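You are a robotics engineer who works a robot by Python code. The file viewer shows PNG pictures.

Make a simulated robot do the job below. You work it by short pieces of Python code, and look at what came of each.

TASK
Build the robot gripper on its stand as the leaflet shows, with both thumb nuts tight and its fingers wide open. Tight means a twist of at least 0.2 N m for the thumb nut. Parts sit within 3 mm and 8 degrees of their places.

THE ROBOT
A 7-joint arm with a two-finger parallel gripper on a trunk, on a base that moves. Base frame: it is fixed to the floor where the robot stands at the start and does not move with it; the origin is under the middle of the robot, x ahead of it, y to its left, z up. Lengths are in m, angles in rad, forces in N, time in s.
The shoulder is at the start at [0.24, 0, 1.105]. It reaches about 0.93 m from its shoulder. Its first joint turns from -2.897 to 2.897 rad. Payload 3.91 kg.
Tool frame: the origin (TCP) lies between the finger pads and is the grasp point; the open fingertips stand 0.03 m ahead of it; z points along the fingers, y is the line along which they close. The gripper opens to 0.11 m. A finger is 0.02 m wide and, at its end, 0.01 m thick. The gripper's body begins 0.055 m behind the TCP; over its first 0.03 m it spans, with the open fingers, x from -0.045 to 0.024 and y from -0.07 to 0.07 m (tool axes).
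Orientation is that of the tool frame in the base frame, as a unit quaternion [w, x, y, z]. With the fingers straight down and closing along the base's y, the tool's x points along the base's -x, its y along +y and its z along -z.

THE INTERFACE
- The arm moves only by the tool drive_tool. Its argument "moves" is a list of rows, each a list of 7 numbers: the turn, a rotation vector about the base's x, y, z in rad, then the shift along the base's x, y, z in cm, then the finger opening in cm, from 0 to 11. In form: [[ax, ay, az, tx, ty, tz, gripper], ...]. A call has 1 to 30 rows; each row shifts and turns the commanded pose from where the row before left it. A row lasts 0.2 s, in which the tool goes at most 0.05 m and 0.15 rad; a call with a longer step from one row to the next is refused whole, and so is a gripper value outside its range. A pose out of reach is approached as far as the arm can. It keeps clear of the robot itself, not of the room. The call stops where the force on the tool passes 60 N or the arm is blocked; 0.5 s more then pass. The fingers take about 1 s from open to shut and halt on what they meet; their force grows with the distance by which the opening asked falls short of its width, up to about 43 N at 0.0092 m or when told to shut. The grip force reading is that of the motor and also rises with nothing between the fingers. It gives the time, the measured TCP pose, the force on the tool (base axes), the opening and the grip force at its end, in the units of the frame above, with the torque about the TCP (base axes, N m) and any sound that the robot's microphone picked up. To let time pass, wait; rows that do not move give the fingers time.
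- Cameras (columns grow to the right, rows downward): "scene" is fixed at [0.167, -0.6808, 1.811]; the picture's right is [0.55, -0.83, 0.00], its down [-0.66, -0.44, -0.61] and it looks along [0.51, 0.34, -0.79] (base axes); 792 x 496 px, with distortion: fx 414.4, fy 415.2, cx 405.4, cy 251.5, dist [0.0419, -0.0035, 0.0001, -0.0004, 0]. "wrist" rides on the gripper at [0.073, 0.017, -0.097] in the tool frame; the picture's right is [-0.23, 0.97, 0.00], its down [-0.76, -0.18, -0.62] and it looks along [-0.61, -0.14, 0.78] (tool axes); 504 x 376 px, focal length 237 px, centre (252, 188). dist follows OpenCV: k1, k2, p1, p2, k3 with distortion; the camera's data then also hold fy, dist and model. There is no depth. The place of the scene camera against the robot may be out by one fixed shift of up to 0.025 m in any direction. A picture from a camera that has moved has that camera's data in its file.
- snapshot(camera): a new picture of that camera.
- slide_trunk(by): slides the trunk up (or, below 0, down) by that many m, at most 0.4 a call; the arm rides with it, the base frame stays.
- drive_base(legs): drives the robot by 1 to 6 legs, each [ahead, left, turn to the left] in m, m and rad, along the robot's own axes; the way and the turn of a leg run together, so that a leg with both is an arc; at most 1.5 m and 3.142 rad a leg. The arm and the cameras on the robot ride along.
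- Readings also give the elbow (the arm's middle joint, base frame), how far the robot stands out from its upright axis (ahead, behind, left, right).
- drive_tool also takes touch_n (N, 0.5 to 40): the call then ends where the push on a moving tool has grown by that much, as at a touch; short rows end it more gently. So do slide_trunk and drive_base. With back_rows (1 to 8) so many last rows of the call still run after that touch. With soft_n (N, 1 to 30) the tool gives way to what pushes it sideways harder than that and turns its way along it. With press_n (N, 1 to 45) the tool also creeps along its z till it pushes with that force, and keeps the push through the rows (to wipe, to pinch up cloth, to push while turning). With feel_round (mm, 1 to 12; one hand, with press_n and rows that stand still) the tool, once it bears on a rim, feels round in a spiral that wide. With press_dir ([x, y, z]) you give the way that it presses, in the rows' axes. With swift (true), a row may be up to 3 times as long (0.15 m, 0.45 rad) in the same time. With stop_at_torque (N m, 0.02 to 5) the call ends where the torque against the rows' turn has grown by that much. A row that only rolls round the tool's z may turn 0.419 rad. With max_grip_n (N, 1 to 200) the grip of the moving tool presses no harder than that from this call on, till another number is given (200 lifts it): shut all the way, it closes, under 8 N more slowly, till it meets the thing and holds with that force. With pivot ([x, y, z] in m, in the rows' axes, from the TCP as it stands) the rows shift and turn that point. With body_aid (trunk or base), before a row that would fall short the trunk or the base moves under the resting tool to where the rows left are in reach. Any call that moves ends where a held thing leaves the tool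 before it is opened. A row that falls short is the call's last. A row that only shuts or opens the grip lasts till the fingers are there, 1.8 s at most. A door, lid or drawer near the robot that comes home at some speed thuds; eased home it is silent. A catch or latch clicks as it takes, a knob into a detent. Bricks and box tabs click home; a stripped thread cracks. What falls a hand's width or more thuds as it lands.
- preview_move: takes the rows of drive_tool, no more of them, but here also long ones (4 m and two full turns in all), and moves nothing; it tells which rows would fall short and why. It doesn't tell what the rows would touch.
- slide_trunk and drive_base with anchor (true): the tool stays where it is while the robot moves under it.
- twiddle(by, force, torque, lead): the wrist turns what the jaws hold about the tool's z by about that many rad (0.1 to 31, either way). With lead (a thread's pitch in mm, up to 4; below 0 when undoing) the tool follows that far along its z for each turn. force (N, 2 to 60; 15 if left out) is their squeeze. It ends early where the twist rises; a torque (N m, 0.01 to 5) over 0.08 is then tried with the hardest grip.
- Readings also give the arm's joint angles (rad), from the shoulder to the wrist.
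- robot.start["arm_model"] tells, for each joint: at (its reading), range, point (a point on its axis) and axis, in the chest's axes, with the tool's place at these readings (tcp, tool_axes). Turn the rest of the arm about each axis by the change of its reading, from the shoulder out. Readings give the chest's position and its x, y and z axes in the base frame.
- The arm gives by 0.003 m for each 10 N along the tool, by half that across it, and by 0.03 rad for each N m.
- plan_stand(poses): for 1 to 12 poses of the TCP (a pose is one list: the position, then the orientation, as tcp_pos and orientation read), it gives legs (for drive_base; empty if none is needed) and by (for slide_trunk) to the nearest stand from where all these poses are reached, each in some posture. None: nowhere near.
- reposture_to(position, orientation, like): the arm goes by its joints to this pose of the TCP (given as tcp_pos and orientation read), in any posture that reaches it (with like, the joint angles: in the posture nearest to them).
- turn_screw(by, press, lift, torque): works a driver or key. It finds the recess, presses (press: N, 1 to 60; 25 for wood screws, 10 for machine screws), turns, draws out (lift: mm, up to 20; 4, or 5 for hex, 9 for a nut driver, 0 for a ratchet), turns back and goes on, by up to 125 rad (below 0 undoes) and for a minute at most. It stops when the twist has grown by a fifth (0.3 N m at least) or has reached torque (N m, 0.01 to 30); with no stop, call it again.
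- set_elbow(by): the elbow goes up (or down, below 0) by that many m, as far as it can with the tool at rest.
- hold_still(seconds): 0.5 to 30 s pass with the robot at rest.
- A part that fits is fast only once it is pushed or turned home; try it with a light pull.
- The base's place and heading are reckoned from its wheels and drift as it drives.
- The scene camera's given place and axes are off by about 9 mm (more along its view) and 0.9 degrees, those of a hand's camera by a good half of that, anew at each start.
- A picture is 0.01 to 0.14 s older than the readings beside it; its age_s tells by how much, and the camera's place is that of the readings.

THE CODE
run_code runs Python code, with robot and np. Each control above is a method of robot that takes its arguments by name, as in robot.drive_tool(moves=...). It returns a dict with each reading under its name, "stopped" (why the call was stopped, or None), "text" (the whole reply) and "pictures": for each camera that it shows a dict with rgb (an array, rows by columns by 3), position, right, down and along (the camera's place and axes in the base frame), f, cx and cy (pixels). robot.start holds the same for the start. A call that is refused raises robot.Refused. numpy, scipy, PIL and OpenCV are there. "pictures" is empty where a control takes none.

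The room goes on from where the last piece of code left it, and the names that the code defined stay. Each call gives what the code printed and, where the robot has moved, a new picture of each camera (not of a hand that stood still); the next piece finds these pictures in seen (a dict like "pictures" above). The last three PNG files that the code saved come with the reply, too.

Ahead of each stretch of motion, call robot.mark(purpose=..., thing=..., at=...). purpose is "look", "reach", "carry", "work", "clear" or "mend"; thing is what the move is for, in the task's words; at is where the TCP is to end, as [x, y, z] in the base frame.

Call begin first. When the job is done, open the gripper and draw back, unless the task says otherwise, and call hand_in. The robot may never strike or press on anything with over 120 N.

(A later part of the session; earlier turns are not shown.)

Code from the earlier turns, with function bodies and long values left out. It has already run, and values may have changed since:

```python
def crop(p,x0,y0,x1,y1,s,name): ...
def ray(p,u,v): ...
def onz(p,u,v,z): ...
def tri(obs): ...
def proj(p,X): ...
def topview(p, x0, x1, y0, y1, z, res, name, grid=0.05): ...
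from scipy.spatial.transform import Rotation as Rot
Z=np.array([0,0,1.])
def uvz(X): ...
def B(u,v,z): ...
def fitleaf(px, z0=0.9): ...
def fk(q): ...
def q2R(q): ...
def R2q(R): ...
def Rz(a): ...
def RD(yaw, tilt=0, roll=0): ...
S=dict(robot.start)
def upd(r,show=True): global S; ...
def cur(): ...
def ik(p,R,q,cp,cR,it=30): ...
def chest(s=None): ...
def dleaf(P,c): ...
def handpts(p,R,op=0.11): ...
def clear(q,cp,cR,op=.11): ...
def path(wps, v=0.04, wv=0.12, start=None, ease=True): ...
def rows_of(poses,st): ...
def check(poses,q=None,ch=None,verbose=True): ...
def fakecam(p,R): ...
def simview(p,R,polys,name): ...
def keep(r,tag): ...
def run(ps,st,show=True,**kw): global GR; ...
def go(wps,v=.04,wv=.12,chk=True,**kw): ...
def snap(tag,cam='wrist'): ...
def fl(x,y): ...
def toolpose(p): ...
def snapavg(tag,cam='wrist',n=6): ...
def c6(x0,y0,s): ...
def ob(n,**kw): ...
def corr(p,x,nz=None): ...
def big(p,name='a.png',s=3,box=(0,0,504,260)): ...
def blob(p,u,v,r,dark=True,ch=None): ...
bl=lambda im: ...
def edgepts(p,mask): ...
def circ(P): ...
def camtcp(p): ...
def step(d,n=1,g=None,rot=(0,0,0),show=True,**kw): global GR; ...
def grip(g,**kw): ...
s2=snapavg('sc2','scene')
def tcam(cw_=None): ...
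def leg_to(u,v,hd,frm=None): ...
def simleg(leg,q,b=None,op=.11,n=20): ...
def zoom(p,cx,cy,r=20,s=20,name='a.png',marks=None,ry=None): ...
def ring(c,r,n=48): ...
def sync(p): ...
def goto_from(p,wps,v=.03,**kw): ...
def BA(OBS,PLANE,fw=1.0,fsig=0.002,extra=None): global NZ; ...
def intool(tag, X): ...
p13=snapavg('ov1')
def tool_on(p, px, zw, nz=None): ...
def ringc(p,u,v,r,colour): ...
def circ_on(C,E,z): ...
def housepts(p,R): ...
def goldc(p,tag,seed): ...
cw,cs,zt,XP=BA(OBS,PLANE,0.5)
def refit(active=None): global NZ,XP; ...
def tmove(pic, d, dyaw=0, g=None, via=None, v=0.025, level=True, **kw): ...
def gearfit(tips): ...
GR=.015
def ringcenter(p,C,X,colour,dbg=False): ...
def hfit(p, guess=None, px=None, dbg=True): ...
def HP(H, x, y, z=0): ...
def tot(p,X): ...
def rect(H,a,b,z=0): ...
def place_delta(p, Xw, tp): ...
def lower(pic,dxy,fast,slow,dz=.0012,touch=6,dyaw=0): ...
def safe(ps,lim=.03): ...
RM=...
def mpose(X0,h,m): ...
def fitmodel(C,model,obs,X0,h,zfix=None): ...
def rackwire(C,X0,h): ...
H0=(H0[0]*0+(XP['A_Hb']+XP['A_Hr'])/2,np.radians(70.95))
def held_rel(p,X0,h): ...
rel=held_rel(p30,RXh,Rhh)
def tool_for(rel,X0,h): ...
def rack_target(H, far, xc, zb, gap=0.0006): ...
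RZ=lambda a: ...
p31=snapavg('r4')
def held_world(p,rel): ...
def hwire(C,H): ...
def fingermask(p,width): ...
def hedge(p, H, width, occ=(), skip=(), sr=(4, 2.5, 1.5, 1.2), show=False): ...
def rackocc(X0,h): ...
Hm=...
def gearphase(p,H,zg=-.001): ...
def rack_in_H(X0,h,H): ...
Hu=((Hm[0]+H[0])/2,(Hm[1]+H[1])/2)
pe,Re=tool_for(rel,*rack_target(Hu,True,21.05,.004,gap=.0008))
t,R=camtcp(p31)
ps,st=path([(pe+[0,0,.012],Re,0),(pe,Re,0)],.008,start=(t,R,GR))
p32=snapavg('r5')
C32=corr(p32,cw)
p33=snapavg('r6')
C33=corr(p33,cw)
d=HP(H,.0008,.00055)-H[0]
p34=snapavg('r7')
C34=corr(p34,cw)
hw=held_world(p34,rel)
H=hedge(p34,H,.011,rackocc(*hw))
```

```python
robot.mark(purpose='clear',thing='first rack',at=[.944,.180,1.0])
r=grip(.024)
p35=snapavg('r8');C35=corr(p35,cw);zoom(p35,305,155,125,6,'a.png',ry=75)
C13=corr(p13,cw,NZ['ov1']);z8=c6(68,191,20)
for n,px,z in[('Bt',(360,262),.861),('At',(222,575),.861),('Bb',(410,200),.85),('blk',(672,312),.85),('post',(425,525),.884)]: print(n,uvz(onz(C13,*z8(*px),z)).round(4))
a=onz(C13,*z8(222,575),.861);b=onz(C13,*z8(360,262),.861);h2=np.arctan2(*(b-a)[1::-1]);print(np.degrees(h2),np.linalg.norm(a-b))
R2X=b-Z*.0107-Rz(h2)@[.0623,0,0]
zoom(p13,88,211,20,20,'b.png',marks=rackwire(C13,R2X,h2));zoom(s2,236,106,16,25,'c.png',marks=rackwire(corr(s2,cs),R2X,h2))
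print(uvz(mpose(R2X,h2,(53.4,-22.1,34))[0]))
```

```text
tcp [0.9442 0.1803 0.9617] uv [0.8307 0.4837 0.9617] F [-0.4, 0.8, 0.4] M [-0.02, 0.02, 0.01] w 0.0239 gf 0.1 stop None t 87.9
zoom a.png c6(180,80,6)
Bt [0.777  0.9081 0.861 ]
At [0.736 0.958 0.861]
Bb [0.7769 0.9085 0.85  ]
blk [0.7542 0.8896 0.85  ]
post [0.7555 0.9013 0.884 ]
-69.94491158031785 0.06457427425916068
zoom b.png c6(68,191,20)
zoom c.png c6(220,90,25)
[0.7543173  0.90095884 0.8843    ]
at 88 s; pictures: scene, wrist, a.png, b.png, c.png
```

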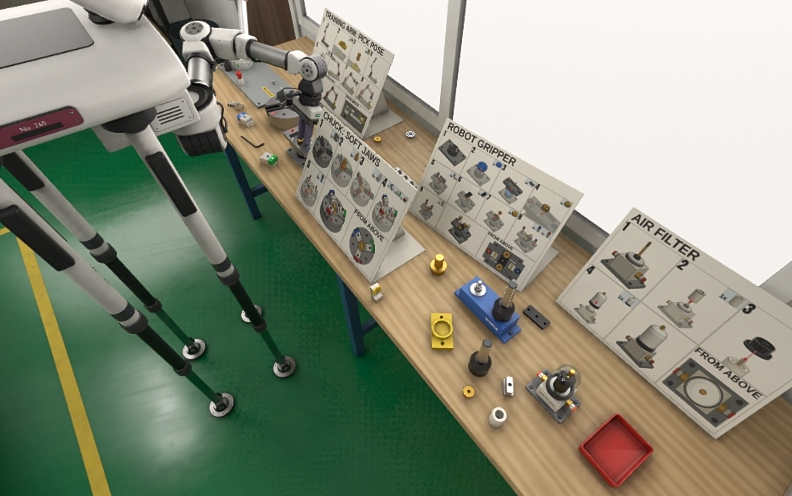

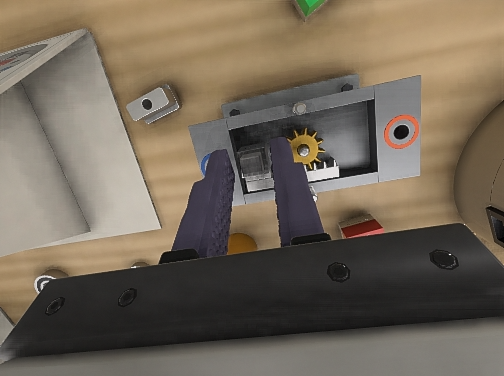

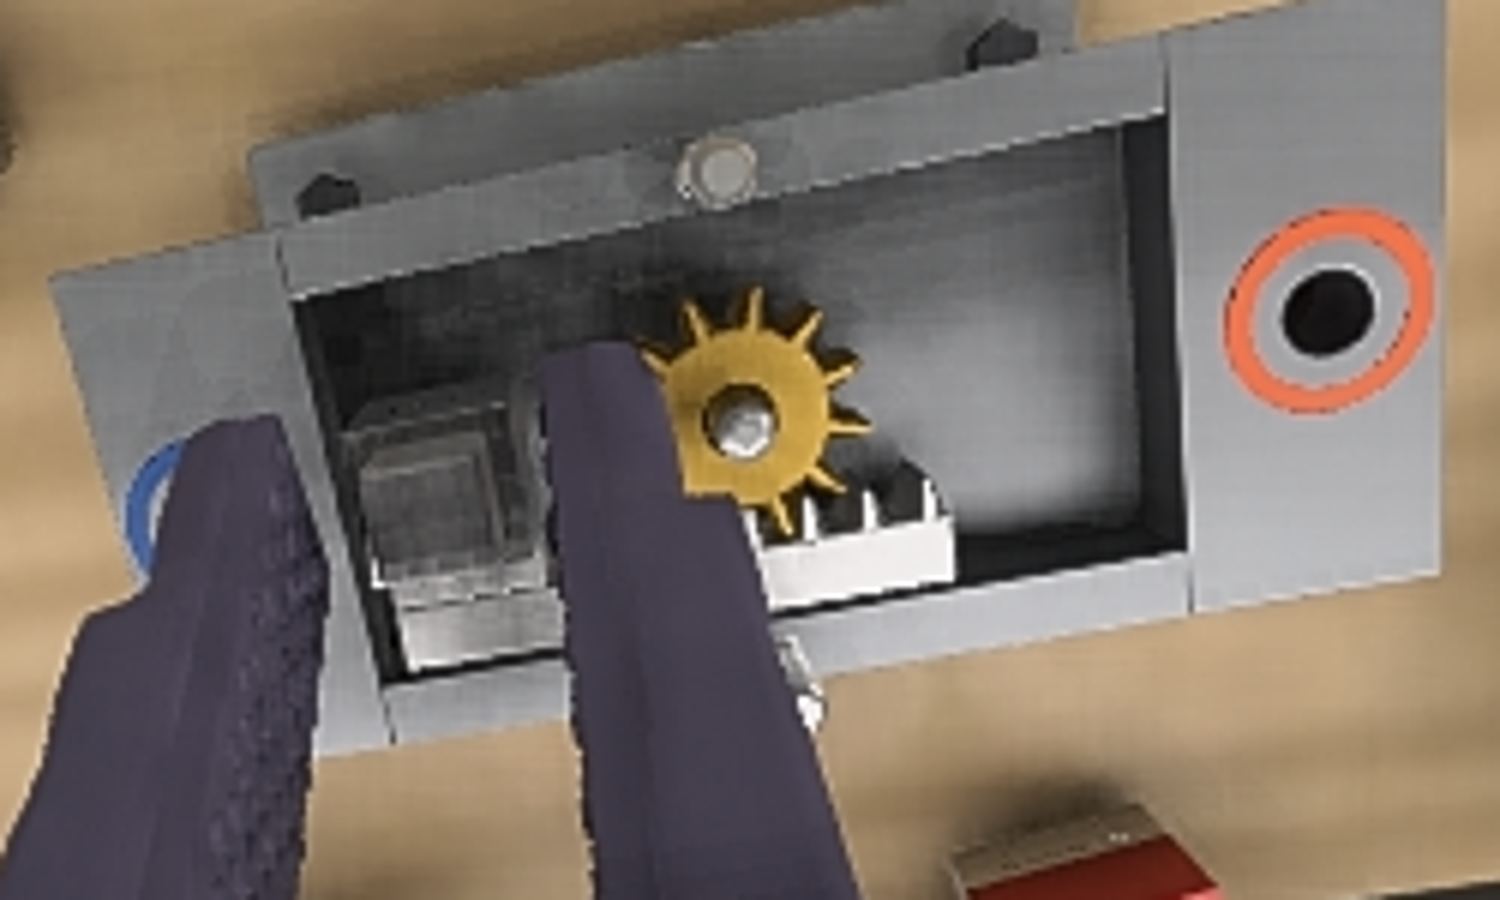

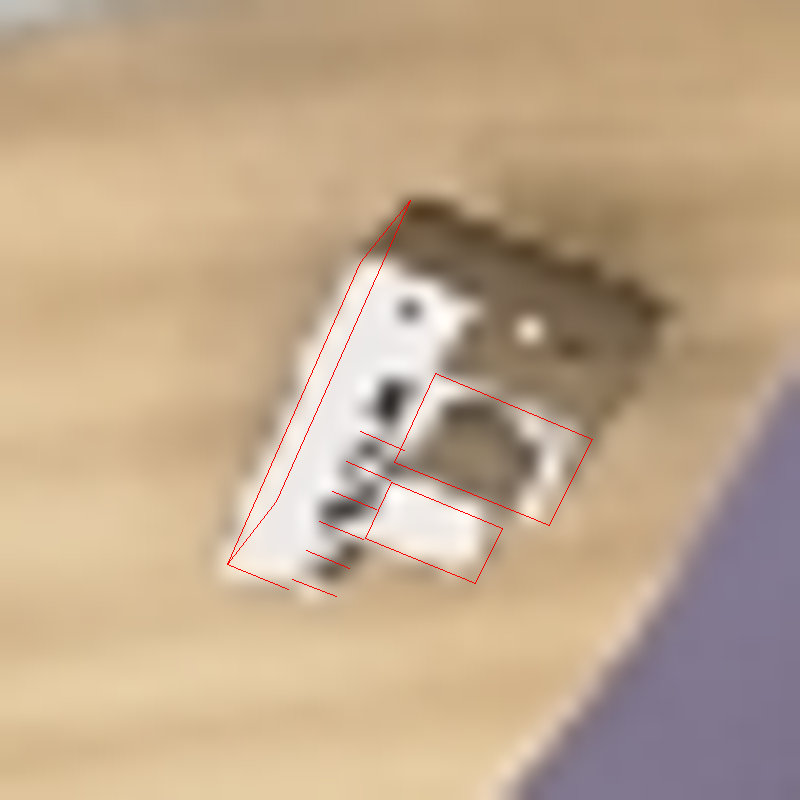

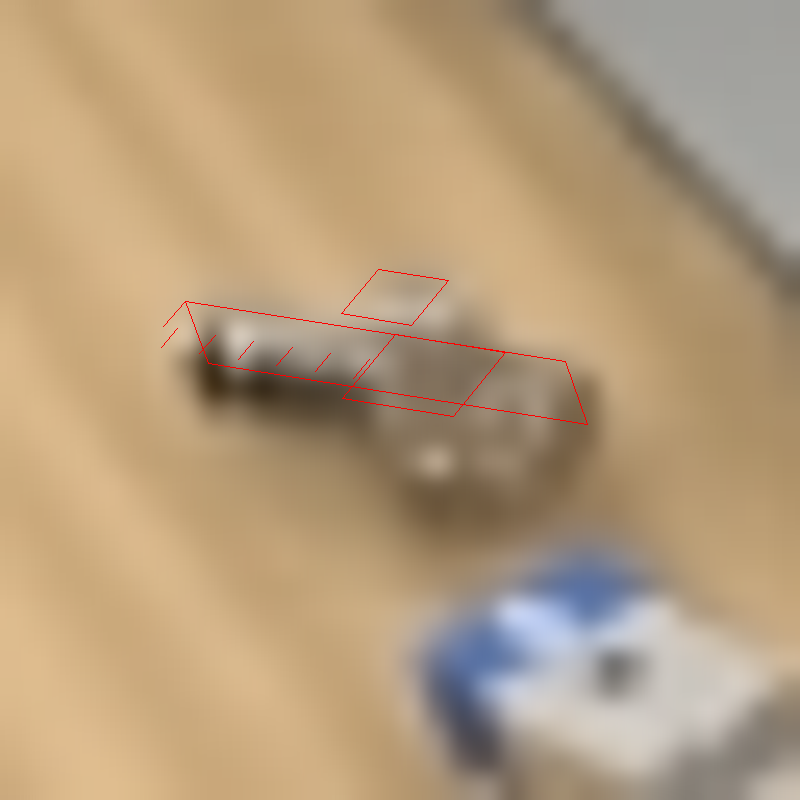

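```python
p0,Rc=cur();Rk=RD(np.degrees(h2)+90)
pg2=mpose(R2X,h2,(53.4,-22.1,22.2))[0]+Z*.03;pv=pg2+[0,0,.055]
wps=[(p0+[0,0,.035],Rc,.026),(B(.82,.56,1.035),RD(-15,-12),.03),(B(.78,.76,1.02),RD(5,-3),.03),(pv+[0,-.02,.022],Rk,.03),(pv,Rk,.03)]
ps,st=path(wps,.045,.14);ps.append(ps[-1]);q=check(ps);safe(ps)
pr=robot.preview_move(moves=rows_of(ps,st))['text'];print(pr);assert 'every row' in pr
robot.mark(purpose='reach',thing='second rack',at=list(map(float,pg2)))
r=run(ps,st);print(r['joint angles'],uvz(r['elbow']))
p36=snapavg('s1');C36=corr(p36,cw);zoom(p36,270,140,70,10,'a.png',ry=50,marks=rackwire(C36,R2X,h2))
```

```text
13 rows; clear {'upper': (0.221, 'chuck'), 'fore': (0.087, 'chuck'), 'wrist': (0.073, 'chuck'), 'hand': (0.046, 'chuck')} ikerr 0.0000 lim 0.18 q [-2.02  1.56  1.41  1.83  1.54  1.73  2.64] elbow uv [0.41 0.8  1.1 ]
every row is in reach
tcp [1.0115 0.6003 0.9582] uv [0.7547 0.9022 0.9582] F [0.2, 0.5, -0.4] M [0.0, -0.01, 0.03] w 0.0302 gf 0.0 stop None t 90.8
[-2.035, 1.67, 1.499, 1.829, 1.457, 1.613, 2.655] [0.40902684 0.79659115 1.1408    ]
zoom a.png c6(200,90,10)
at 91 s; pictures: scene, wrist, a.png
```

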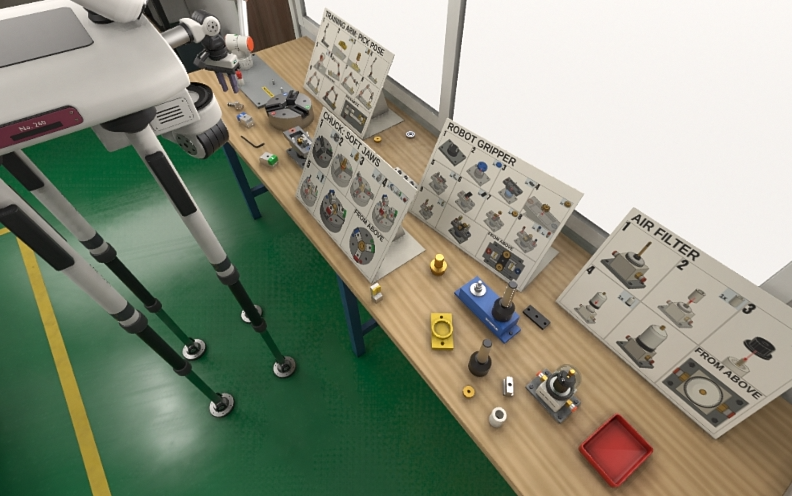

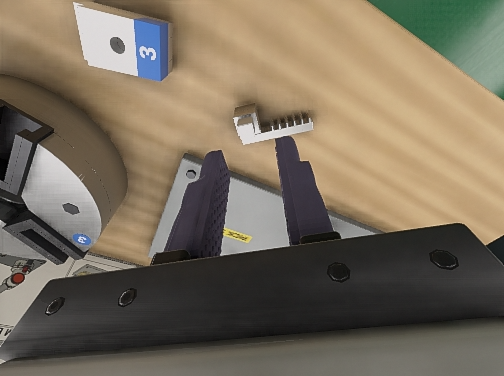

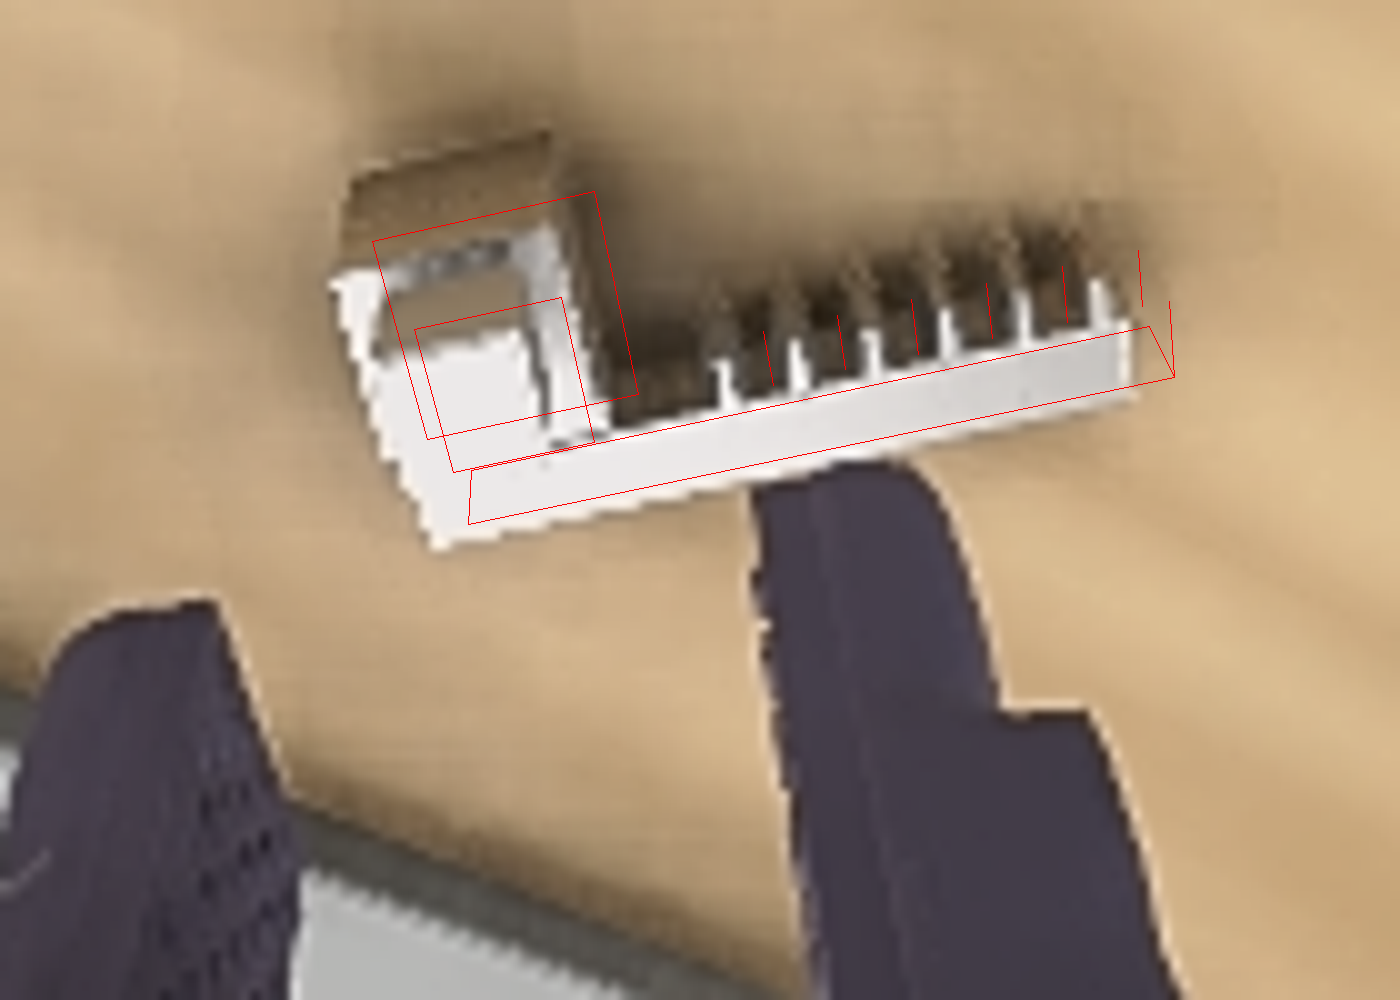

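```python
za=c6(200,90,10);RM.update(P3b=(62.3,-30.5,0),P4b=(44.5,-30.5,0))
o={n:za(*px) for n,px in dict(At=(1138,396),Ai=(1131,322),Bt=(433,548),t1=(1095,277),t6=(720,358),P3=(329,279),P4=(554,225),P3b=(352,178),P4b=(551,128)).items()}
R2X,h2=fitmodel(C36,RM,o,R2X,h2,zfix=.85)
Rk=RD(np.degrees(h2)+90);pg2=mpose(R2X,h2,(53.4,-22.1,22.7))[0]+Z*.03
t,R=camtcp(p36);ps,st=path([(pg2+[0,0,.025],Rk,.03),(pg2,Rk,.03)],.02,start=(t,R,GR));ps.append(ps[-1]);r=run(ps,st)
p37=snapavg('s2');C37=corr(p37,cw);zoom(p37,275,170,70,10,'a.png',ry=50,marks=rackwire(C37,R2X,h2));print(tot(p37,mpose(R2X,h2,(53.4,-22.1,20.7))[0]))
```

```text
fit [0.7405 0.9543 0.8505] hd -69.39 rms 0.30
tcp [1.013  0.5975 0.9018] uv [0.757  0.9001 0.9018] F [-0.5, -0.5, -0.7] M [-0.01, 0.0, 0.0] w 0.0302 gf 0.2 stop None t 92.0
zoom a.png c6(205,120,10)
[-0.00018258 -0.00134604  0.03079724]
at 92 s; pictures: scene, wrist, a.png
```

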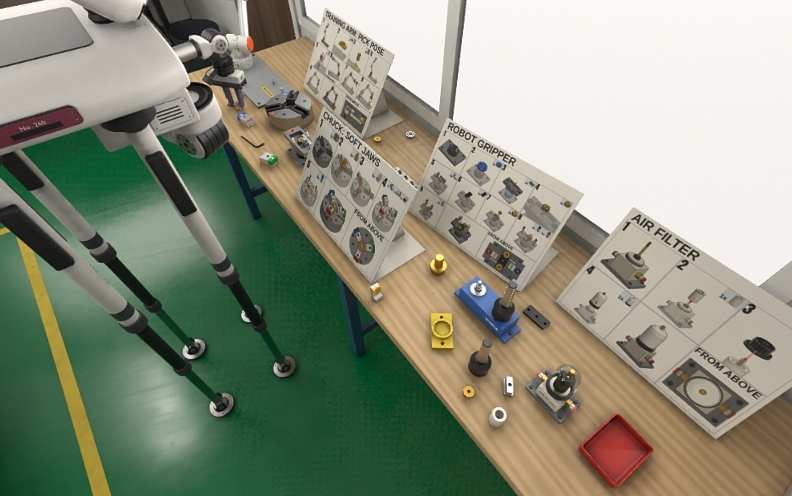

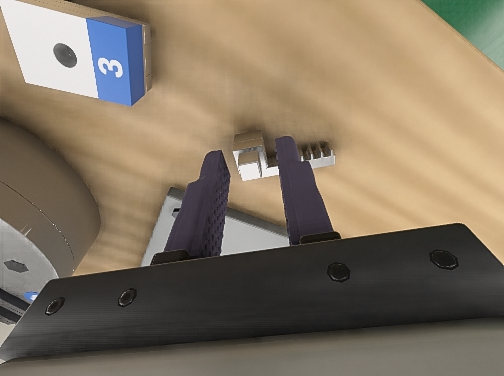

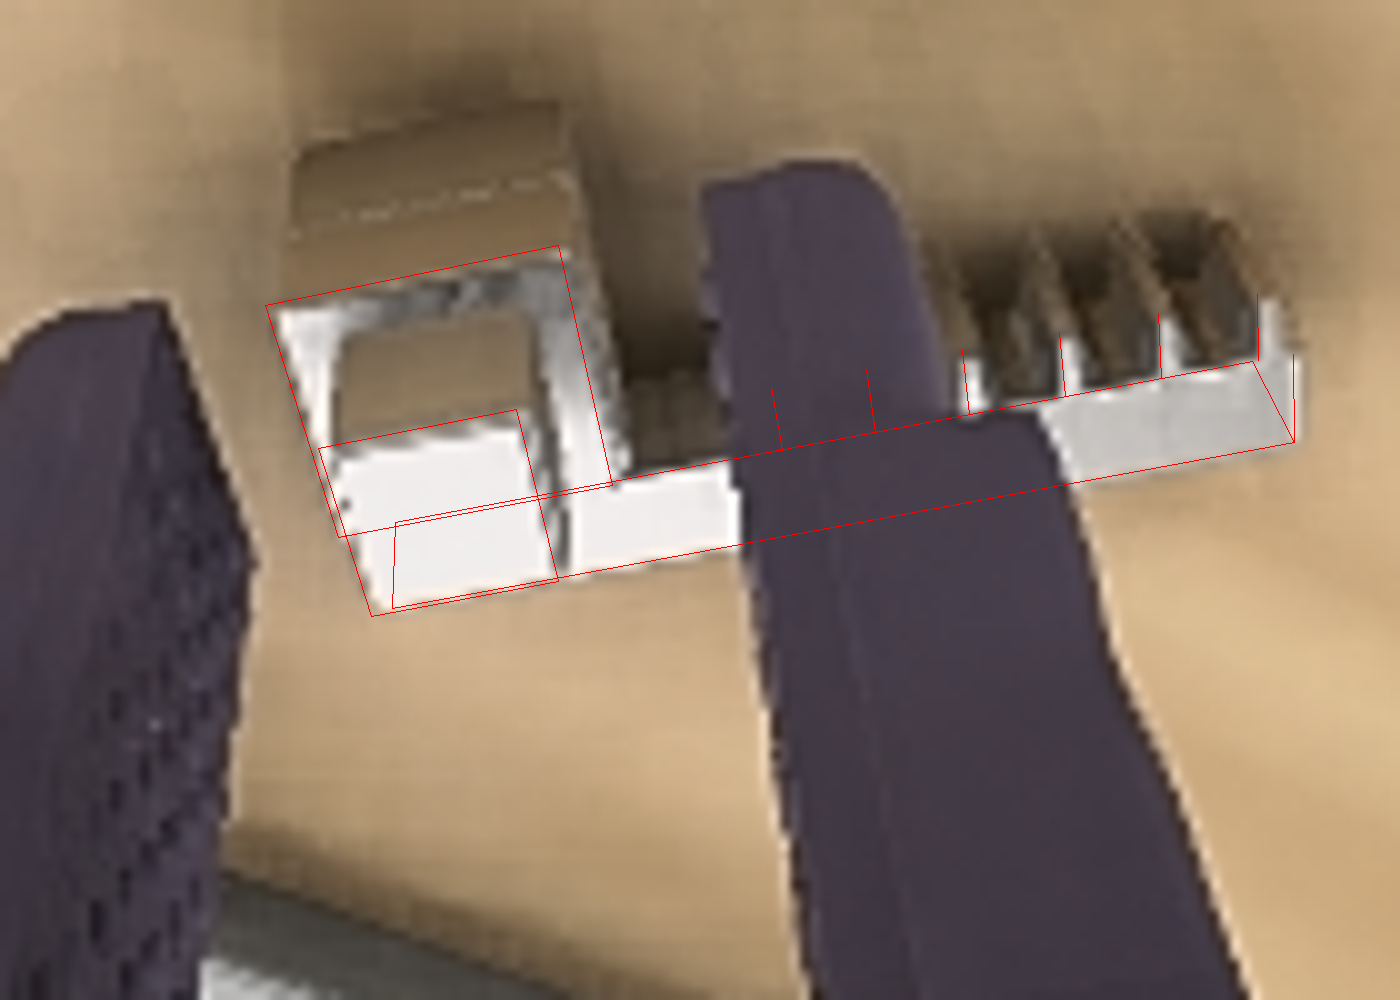

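```python
r=upd(robot.drive_tool(moves=[[0,0,0,0,0,.08,2.6],[0,0,0,0,0,0,0]]));GR=0
p38=snapavg('s3');C38=corr(p38,cw);zoom(p38,280,160,64,11,'a.png',ry=40)
```

```text
tcp [1.0129 0.5962 0.9014] uv [0.7574 0.8988 0.9014] F [-0.8, -0.1, -0.1] M [-0.03, -0.04, 0.01] w 0.0114 gf 43.0 stop None t 93.2
zoom a.png c6(216,120,11)
at 93 s; pictures: scene, wrist, a.png
```

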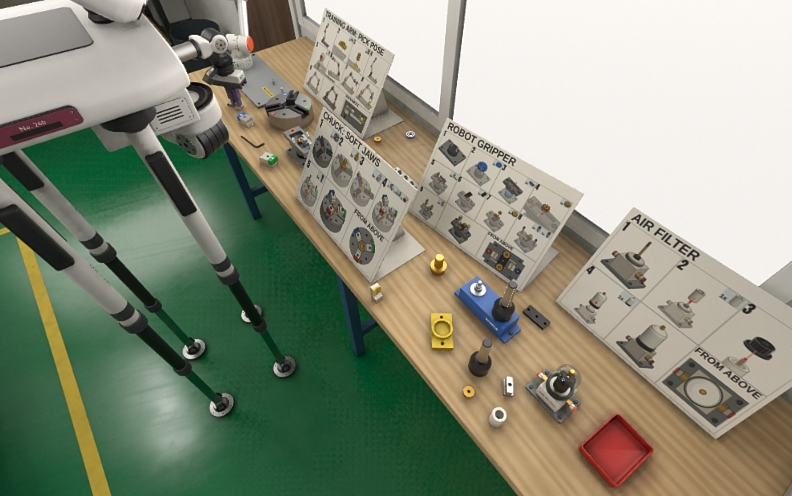

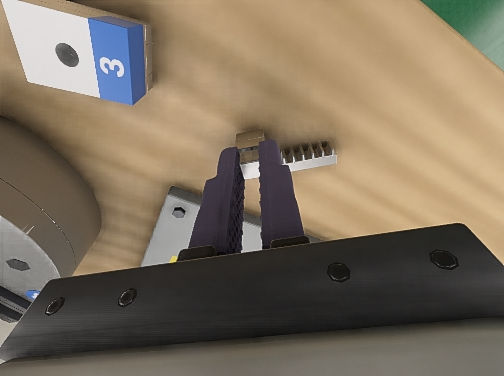

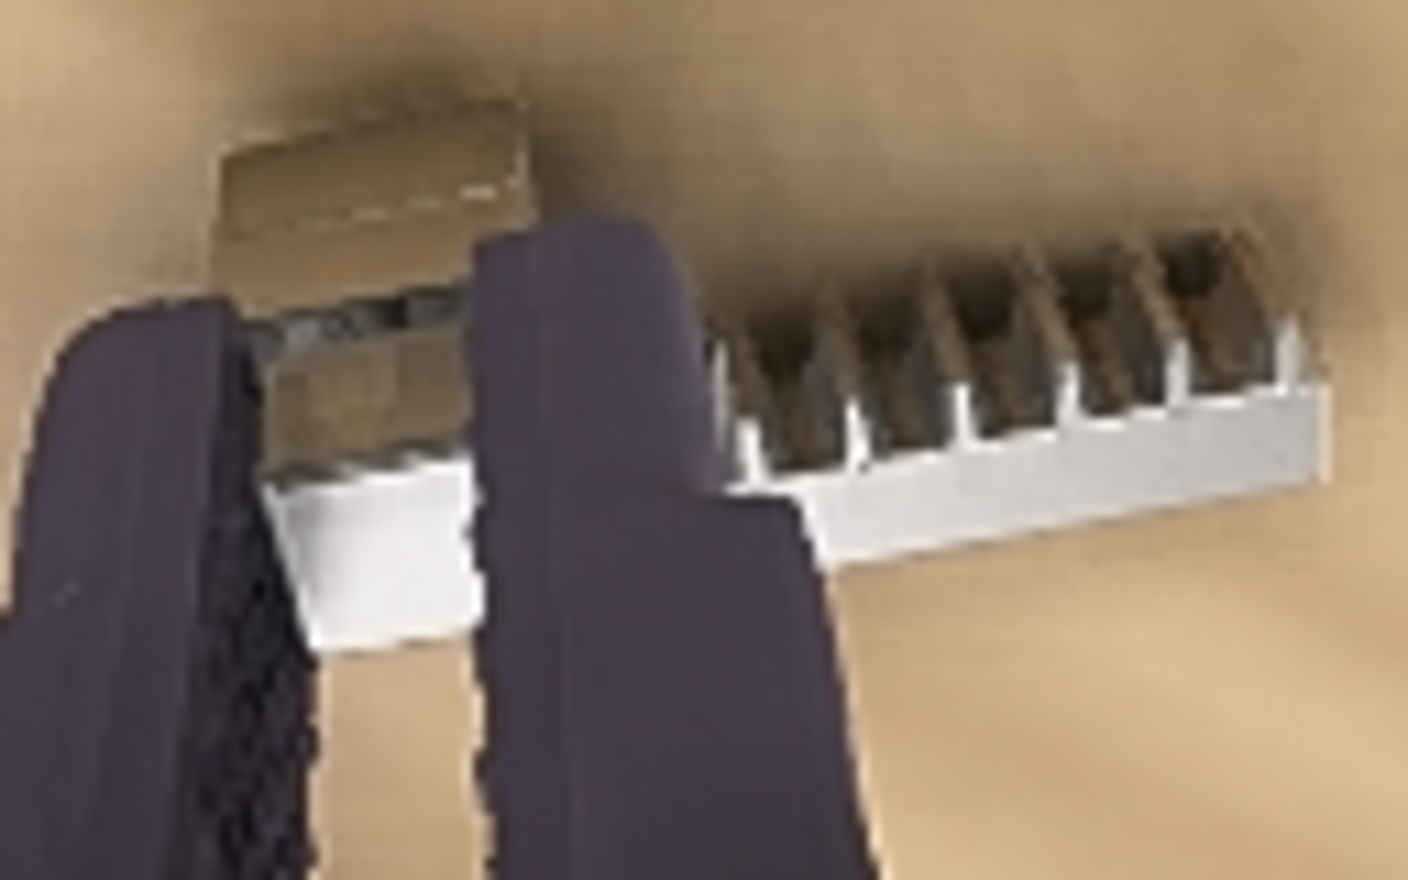

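```python
zb=c6(216,120,11)
o={n:zb(*px) for n,px in dict(At=(1329,481),Ai=(1329,384),t1=(1287,317),t6=(745,420),P3b=(221,156),P4b=(521,95),Q3=(262,490),Q2=(312,652)).items()}
RXh,Rhh=fitmodel(C38,RM,o,R2X,h2,zfix=.85);rel=held_rel(p38,RXh,Rhh);print(rel[0])
pe,Re=tool_for(rel,*rack_target(H0,False,21.05,.028,gap=.0003))
p0,Rc=cur();RZ=lambda a:Rz(np.radians(a))@Rc
print(np.degrees(Rot.from_matrix(Re@Rc.T).as_rotvec()[2]),uvz(pe))
wps=[(p0+[0,0,.04],Rc,0),(B(.765,.85,1.01),RZ(15),0),(B(.80,.68,1.04),RZ(80),0),(pe+[0,0,.02],Re,0),(pe,Re,0)]
ps,st=path(wps,.045,.14);ps.append(ps[-1]);q=check(ps);safe(ps)
robot.mark(purpose='carry',thing='second rack',at=list(map(float,pe-[0,0,.04])))
r=run(ps,st);print(r['joint angles'],uvz(r['elbow']))
p39=snapavg('s4');C39=corr(p39,cw);hw=held_world(p39,rel)
zoom(p39,300,140,120,6,'a.png',ry=75,marks=hwire(C39,H0)+rackwire(C39,*hw))
```

```text
fit [0.7398 0.957  0.8505] hd -69.65 rms 0.50
[-0.02289113  0.05332127  0.05237001]
140.6794462081046 [0.82293281 0.54989694 1.00073366]
22 rows; clear {'upper': (0.223, 'chuck'), 'fore': (0.153, 'chuck'), 'wrist': (0.139, 'chuck'), 'hand': (0.113, 'chuck')} ikerr 0.0001 lim 0.00 q [-1.66  2.16  1.41  2.43  1.06  1.22 -0.75] elbow uv [0.55 0.76 1.31]
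tcp [0.9615 0.2448 1.0016] uv [0.8256 0.5503 1.0016] F [-0.7, 0.1, -0.9] M [0.0, 0.0, 0.04] w 0.0114 gf 42.8 stop None t 97.8
[-1.592, 1.885, 1.325, 2.423, 1.18, 1.489, -0.869] [0.56285501 0.80262974 1.2228    ]
zoom a.png c6(180,65,6)
at 98 s; pictures: scene, wrist, a.png
```

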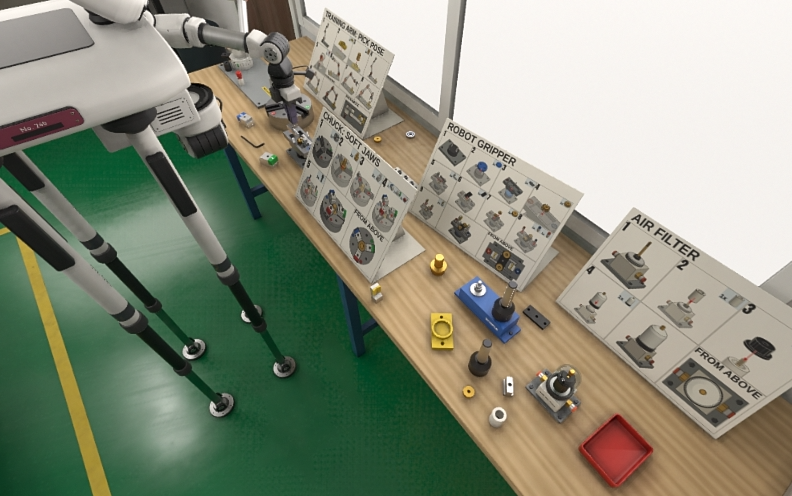

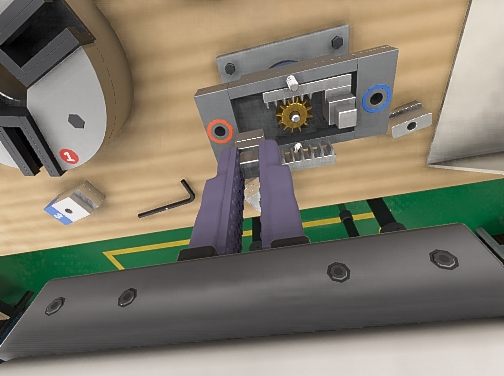

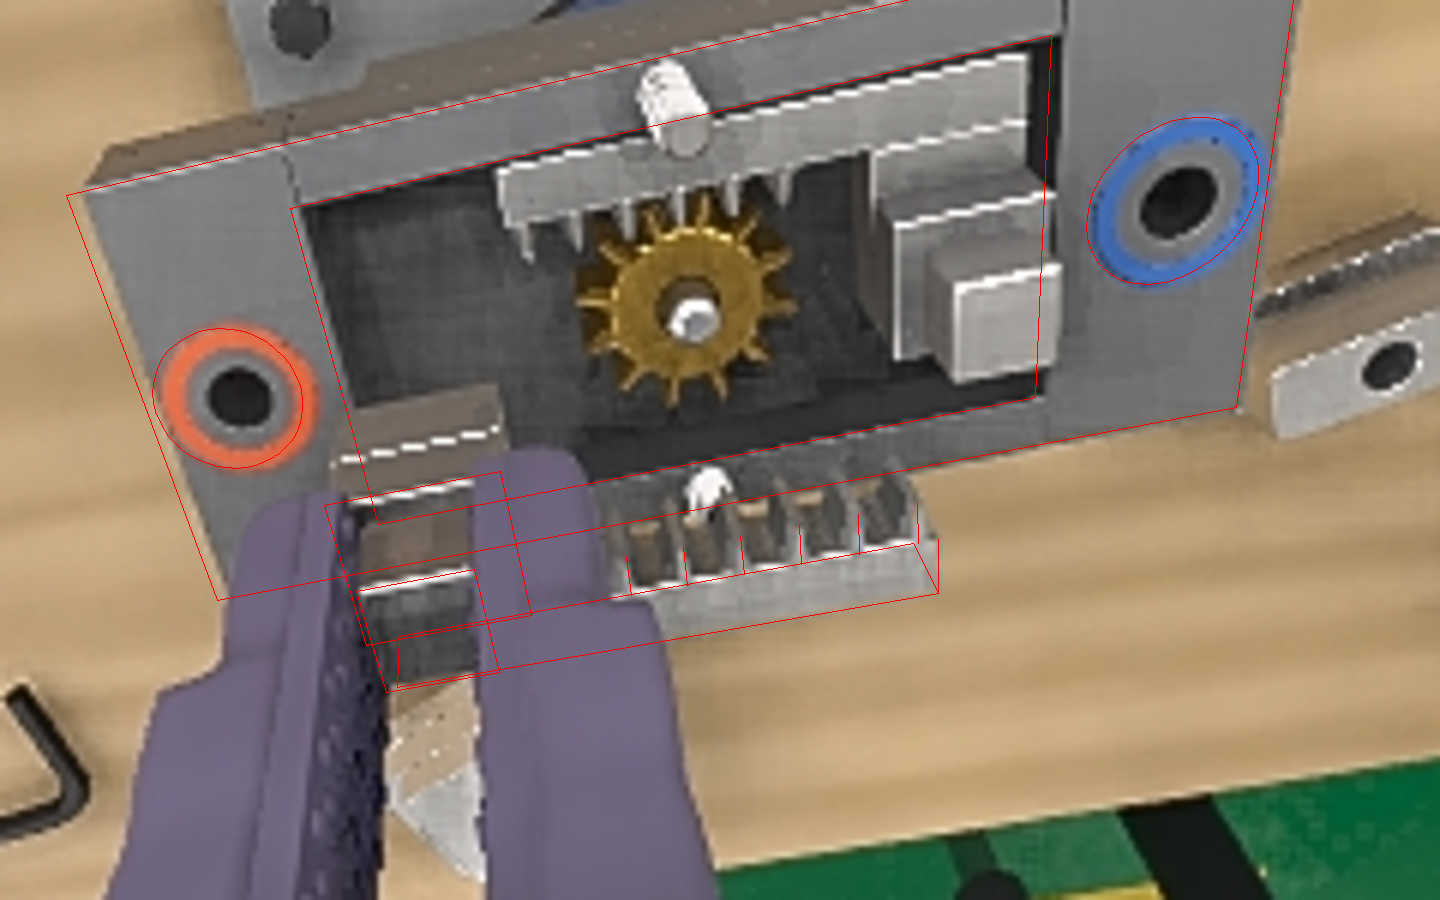

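```python
H=hfit(p39,H0)[:2];zc=c6(180,65,6)
o={n:zc(*px) for n,px in dict(At=(498,171),Ai=(505,226),Bt=(1025,52),t1=(529,262),t6=(784,204),P1=(893,223),P2=(1054,190),P4=(897,361),Q1=(955,287),Q2=(1061,263),Q4=(956,384),Q3=(1056,362)).items()}
X1,h1=fitmodel(C39,RM,o,*rack_target(H,True,21.05,-.012),zfix=H[0][2]-.012);print('first',rack_in_H(X1,h1,H))
print('held',rack_in_H(*hw,H),'gear',gearphase(p39,H))
pe,Re=tool_for(rel,*rack_target(H,False,21.05,.004,gap=.0004))
t,R=camtcp(p39);ps,st=path([(pe+[0,0,.016],Re,0),(pe,Re,0)],.008,start=(t,R,GR));ps.append(ps[-1]);r=run(ps,st,touch_n=5)
p40=snapavg('s5');C40=corr(p40,cw);hw=held_world(p40,rel);H=hfit(p40,H)[:2];print('held',rack_in_H(*hw,H))
zoom(p40,305,140,125,6,'a.png',ry=75,marks=hwire(C40,H)+rackwire(C40,*hw))
```

```text
b 72 0.00873 5e-05
r 72 0.00876 8e-05
housing [0.8224 0.5157 0.9197] hd 70.97
fit [0.8437 0.5367 0.9076] hd 251.16 rms 0.29
first (array([ 20.82253936,  21.4502316 , -12.12870474]), np.float64(180.1991264396355))
held (array([-20.12058463, -21.68173066,  30.20174457]), np.float64(359.8481700843478)) gear 15.582029457919889
tcp [0.9606 0.2447 0.9756] uv [0.8248 0.5499 0.9756] F [0.5, 0.8, -0.6] M [0.0, -0.02, 0.01] w 0.0114 gf 43.3 stop None t 99.3
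b 72 0.00888 4e-05
r 55 0.0089 7e-05
housing [0.8227 0.5164 0.9213] hd 70.94
held (array([-20.82100767, -21.82096605,   3.92259465]), np.float64(359.82655426424805))
zoom a.png c6(180,65,6)
at 99 s; pictures: scene, wrist, a.png
```

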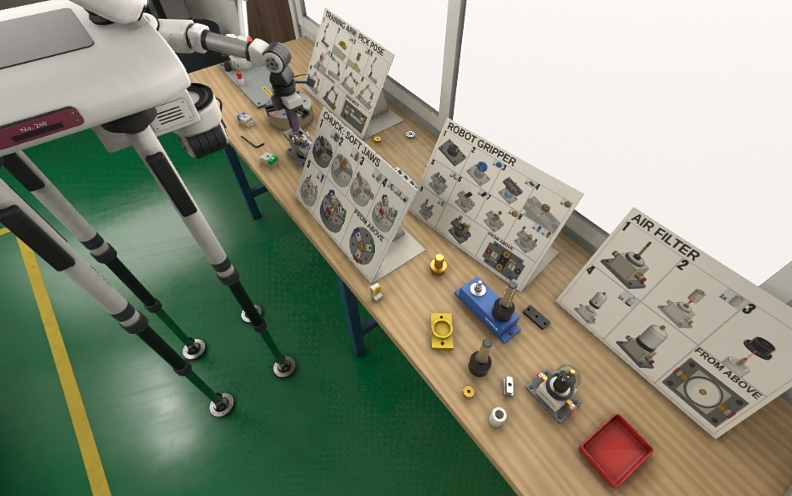

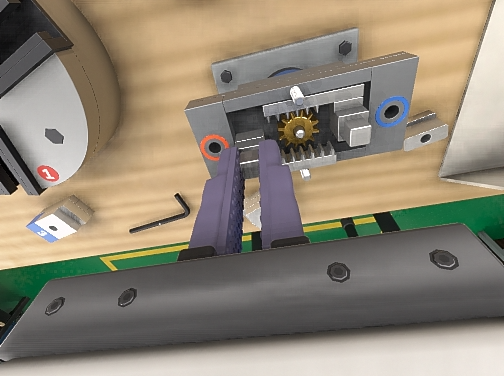

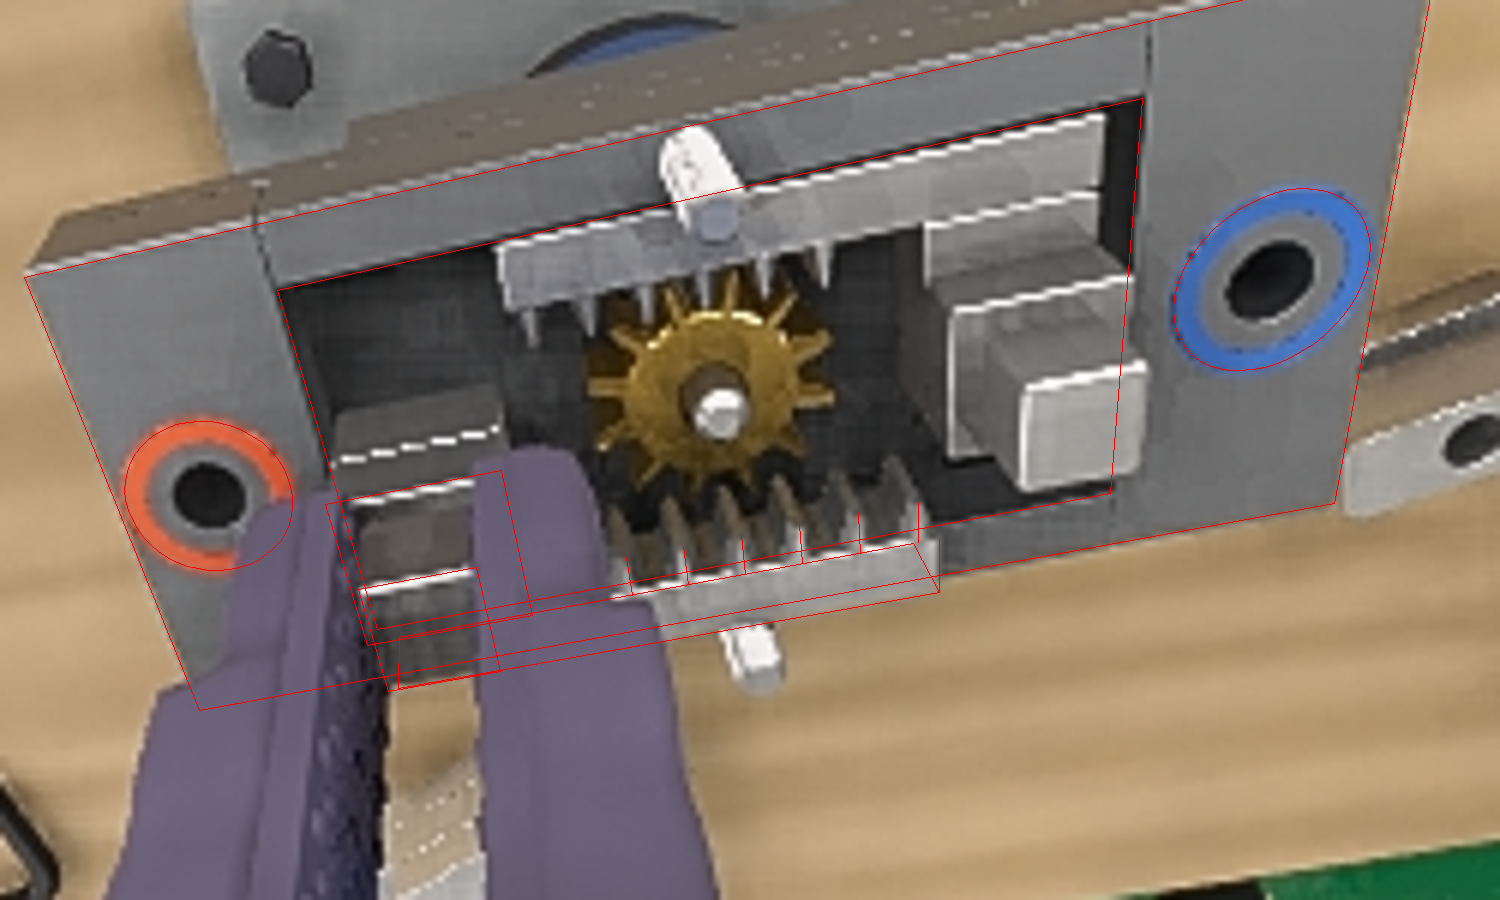

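```python
r=upd(robot.drive_tool(moves=[[0,0,0,0,0,-.11,0]]*19,touch_n=5))
p41=snapavg('s6');C41=corr(p41,cw);hw=held_world(p41,rel);H=hfit(p41,H)[:2];print('held',rack_in_H(*hw,H))
zoom(p41,305,150,125,6,'a.png',ry=75,marks=hwire(C41,H)+rackwire(C41,*hw))
```

```text
tcp [0.9595 0.2444 0.9607] uv [0.8238 0.5492 0.9607] F [0.6, 0.4, -0.3] M [0.06, -0.02, -0.04] w 0.0114 gf 42.9 stop stopped in row 17: the force on the tool changed by as much as was asked; the commanded pose now lies on the row's line, as far along as the tool got t 103.2
b 72 0.00878 4e-05
r 49 0.00873 8e-05
housing [0.8234 0.5155 0.9208] hd 71.00
held (array([-20.46435029, -22.60328496, -11.40248927]), np.float64(359.8756305231697))
zoom a.png c6(180,75,6)
at 103 s; pictures: scene, wrist, a.png
```

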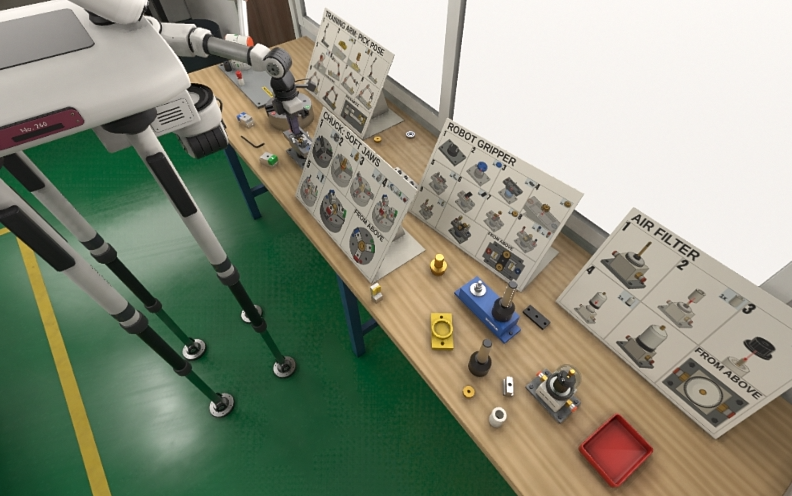

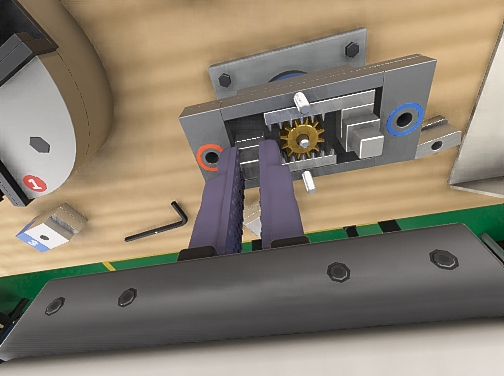

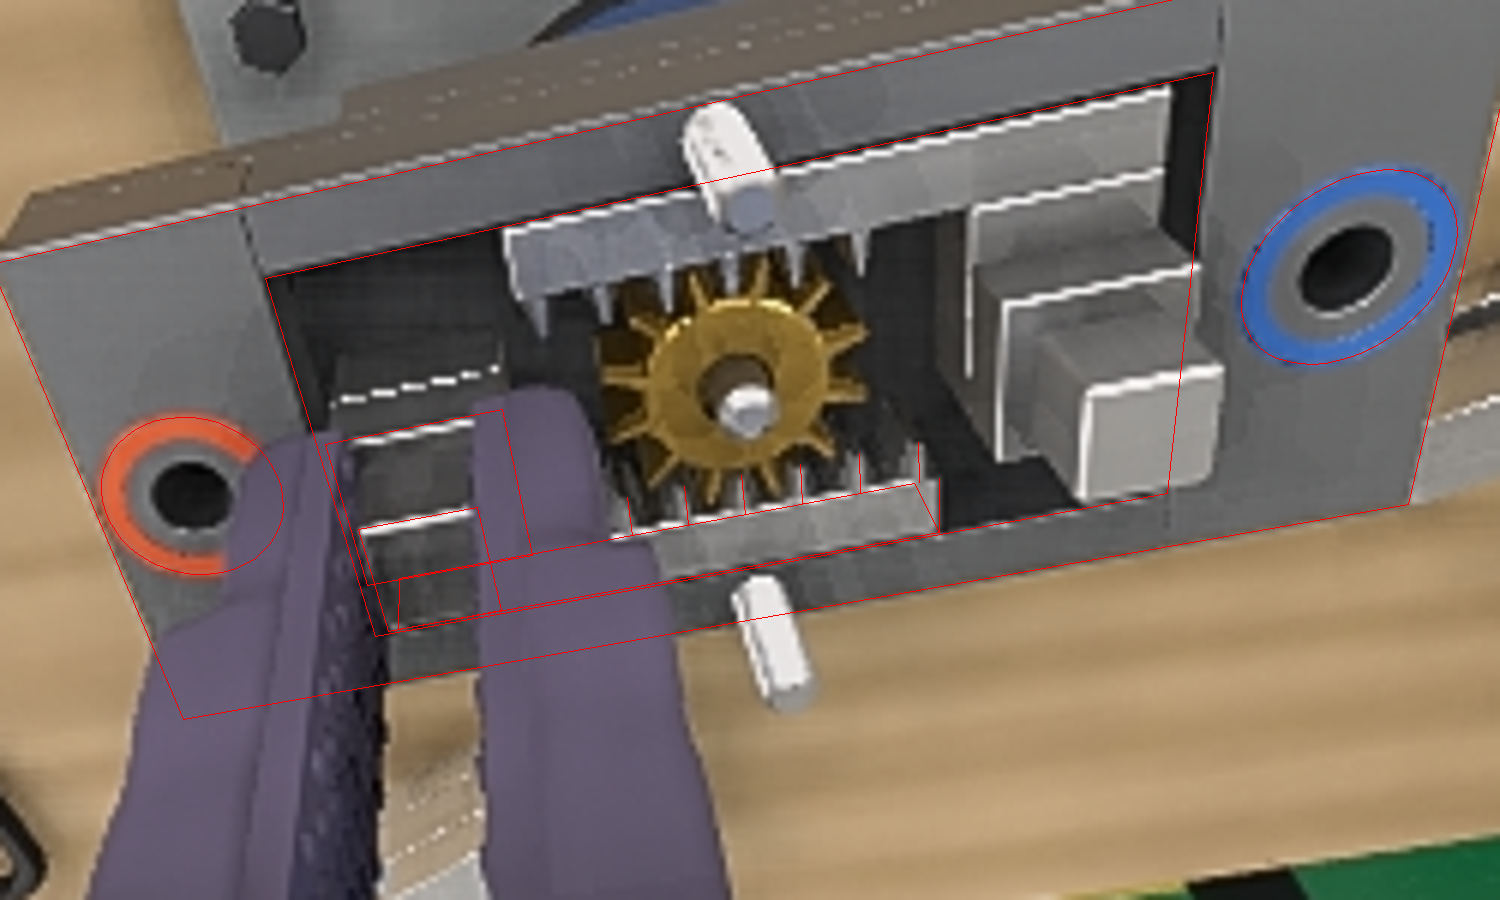

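```python
e=HP(H,1,0)-H[0]
robot.mark(purpose='work',thing='racks, to the wide open position',at=list(map(float,np.array(S['tcp_pos'])+e*.003)))
rows=[[0,0,0,e[0]*.07,e[1]*.07,.03,0]]+[[0,0,0,e[0]*.07,e[1]*.07,0,0]]*8
r=upd(robot.drive_tool(moves=[[float(a) for a in x] for x in rows],touch_n=4))
p42=snapavg('s7');C42=corr(p42,cw);hw=held_world(p42,rel);H=hfit(p42,H)[:2];print('held',rack_in_H(*hw,H),gearphase(p42,H))
zoom(p42,305,150,125,6,'a.png',ry=75,marks=hwire(C42,H))
```

```text
tcp [0.9608 0.2489 0.9597] uv [0.8236 0.5539 0.9597] F [-0.1, -1.3, -1.5] M [-0.04, -0.01, 0.02] w 0.0114 gf 43.5 stop stopped in row 8: the force on the tool changed by as much as was asked; the commanded pose now lies on the row's line, as far along as the tool got t 105.2
b 72 0.00884 4e-05
r 44 0.00884 0.00012
housing [0.823  0.5154 0.9215] hd 70.92
held (array([-17.64739852, -22.61211963, -11.04105298]), np.float64(359.86174553179933)) 25.324631137152657
zoom a.png c6(180,75,6)
at 105 s; pictures: scene, wrist, a.png
```

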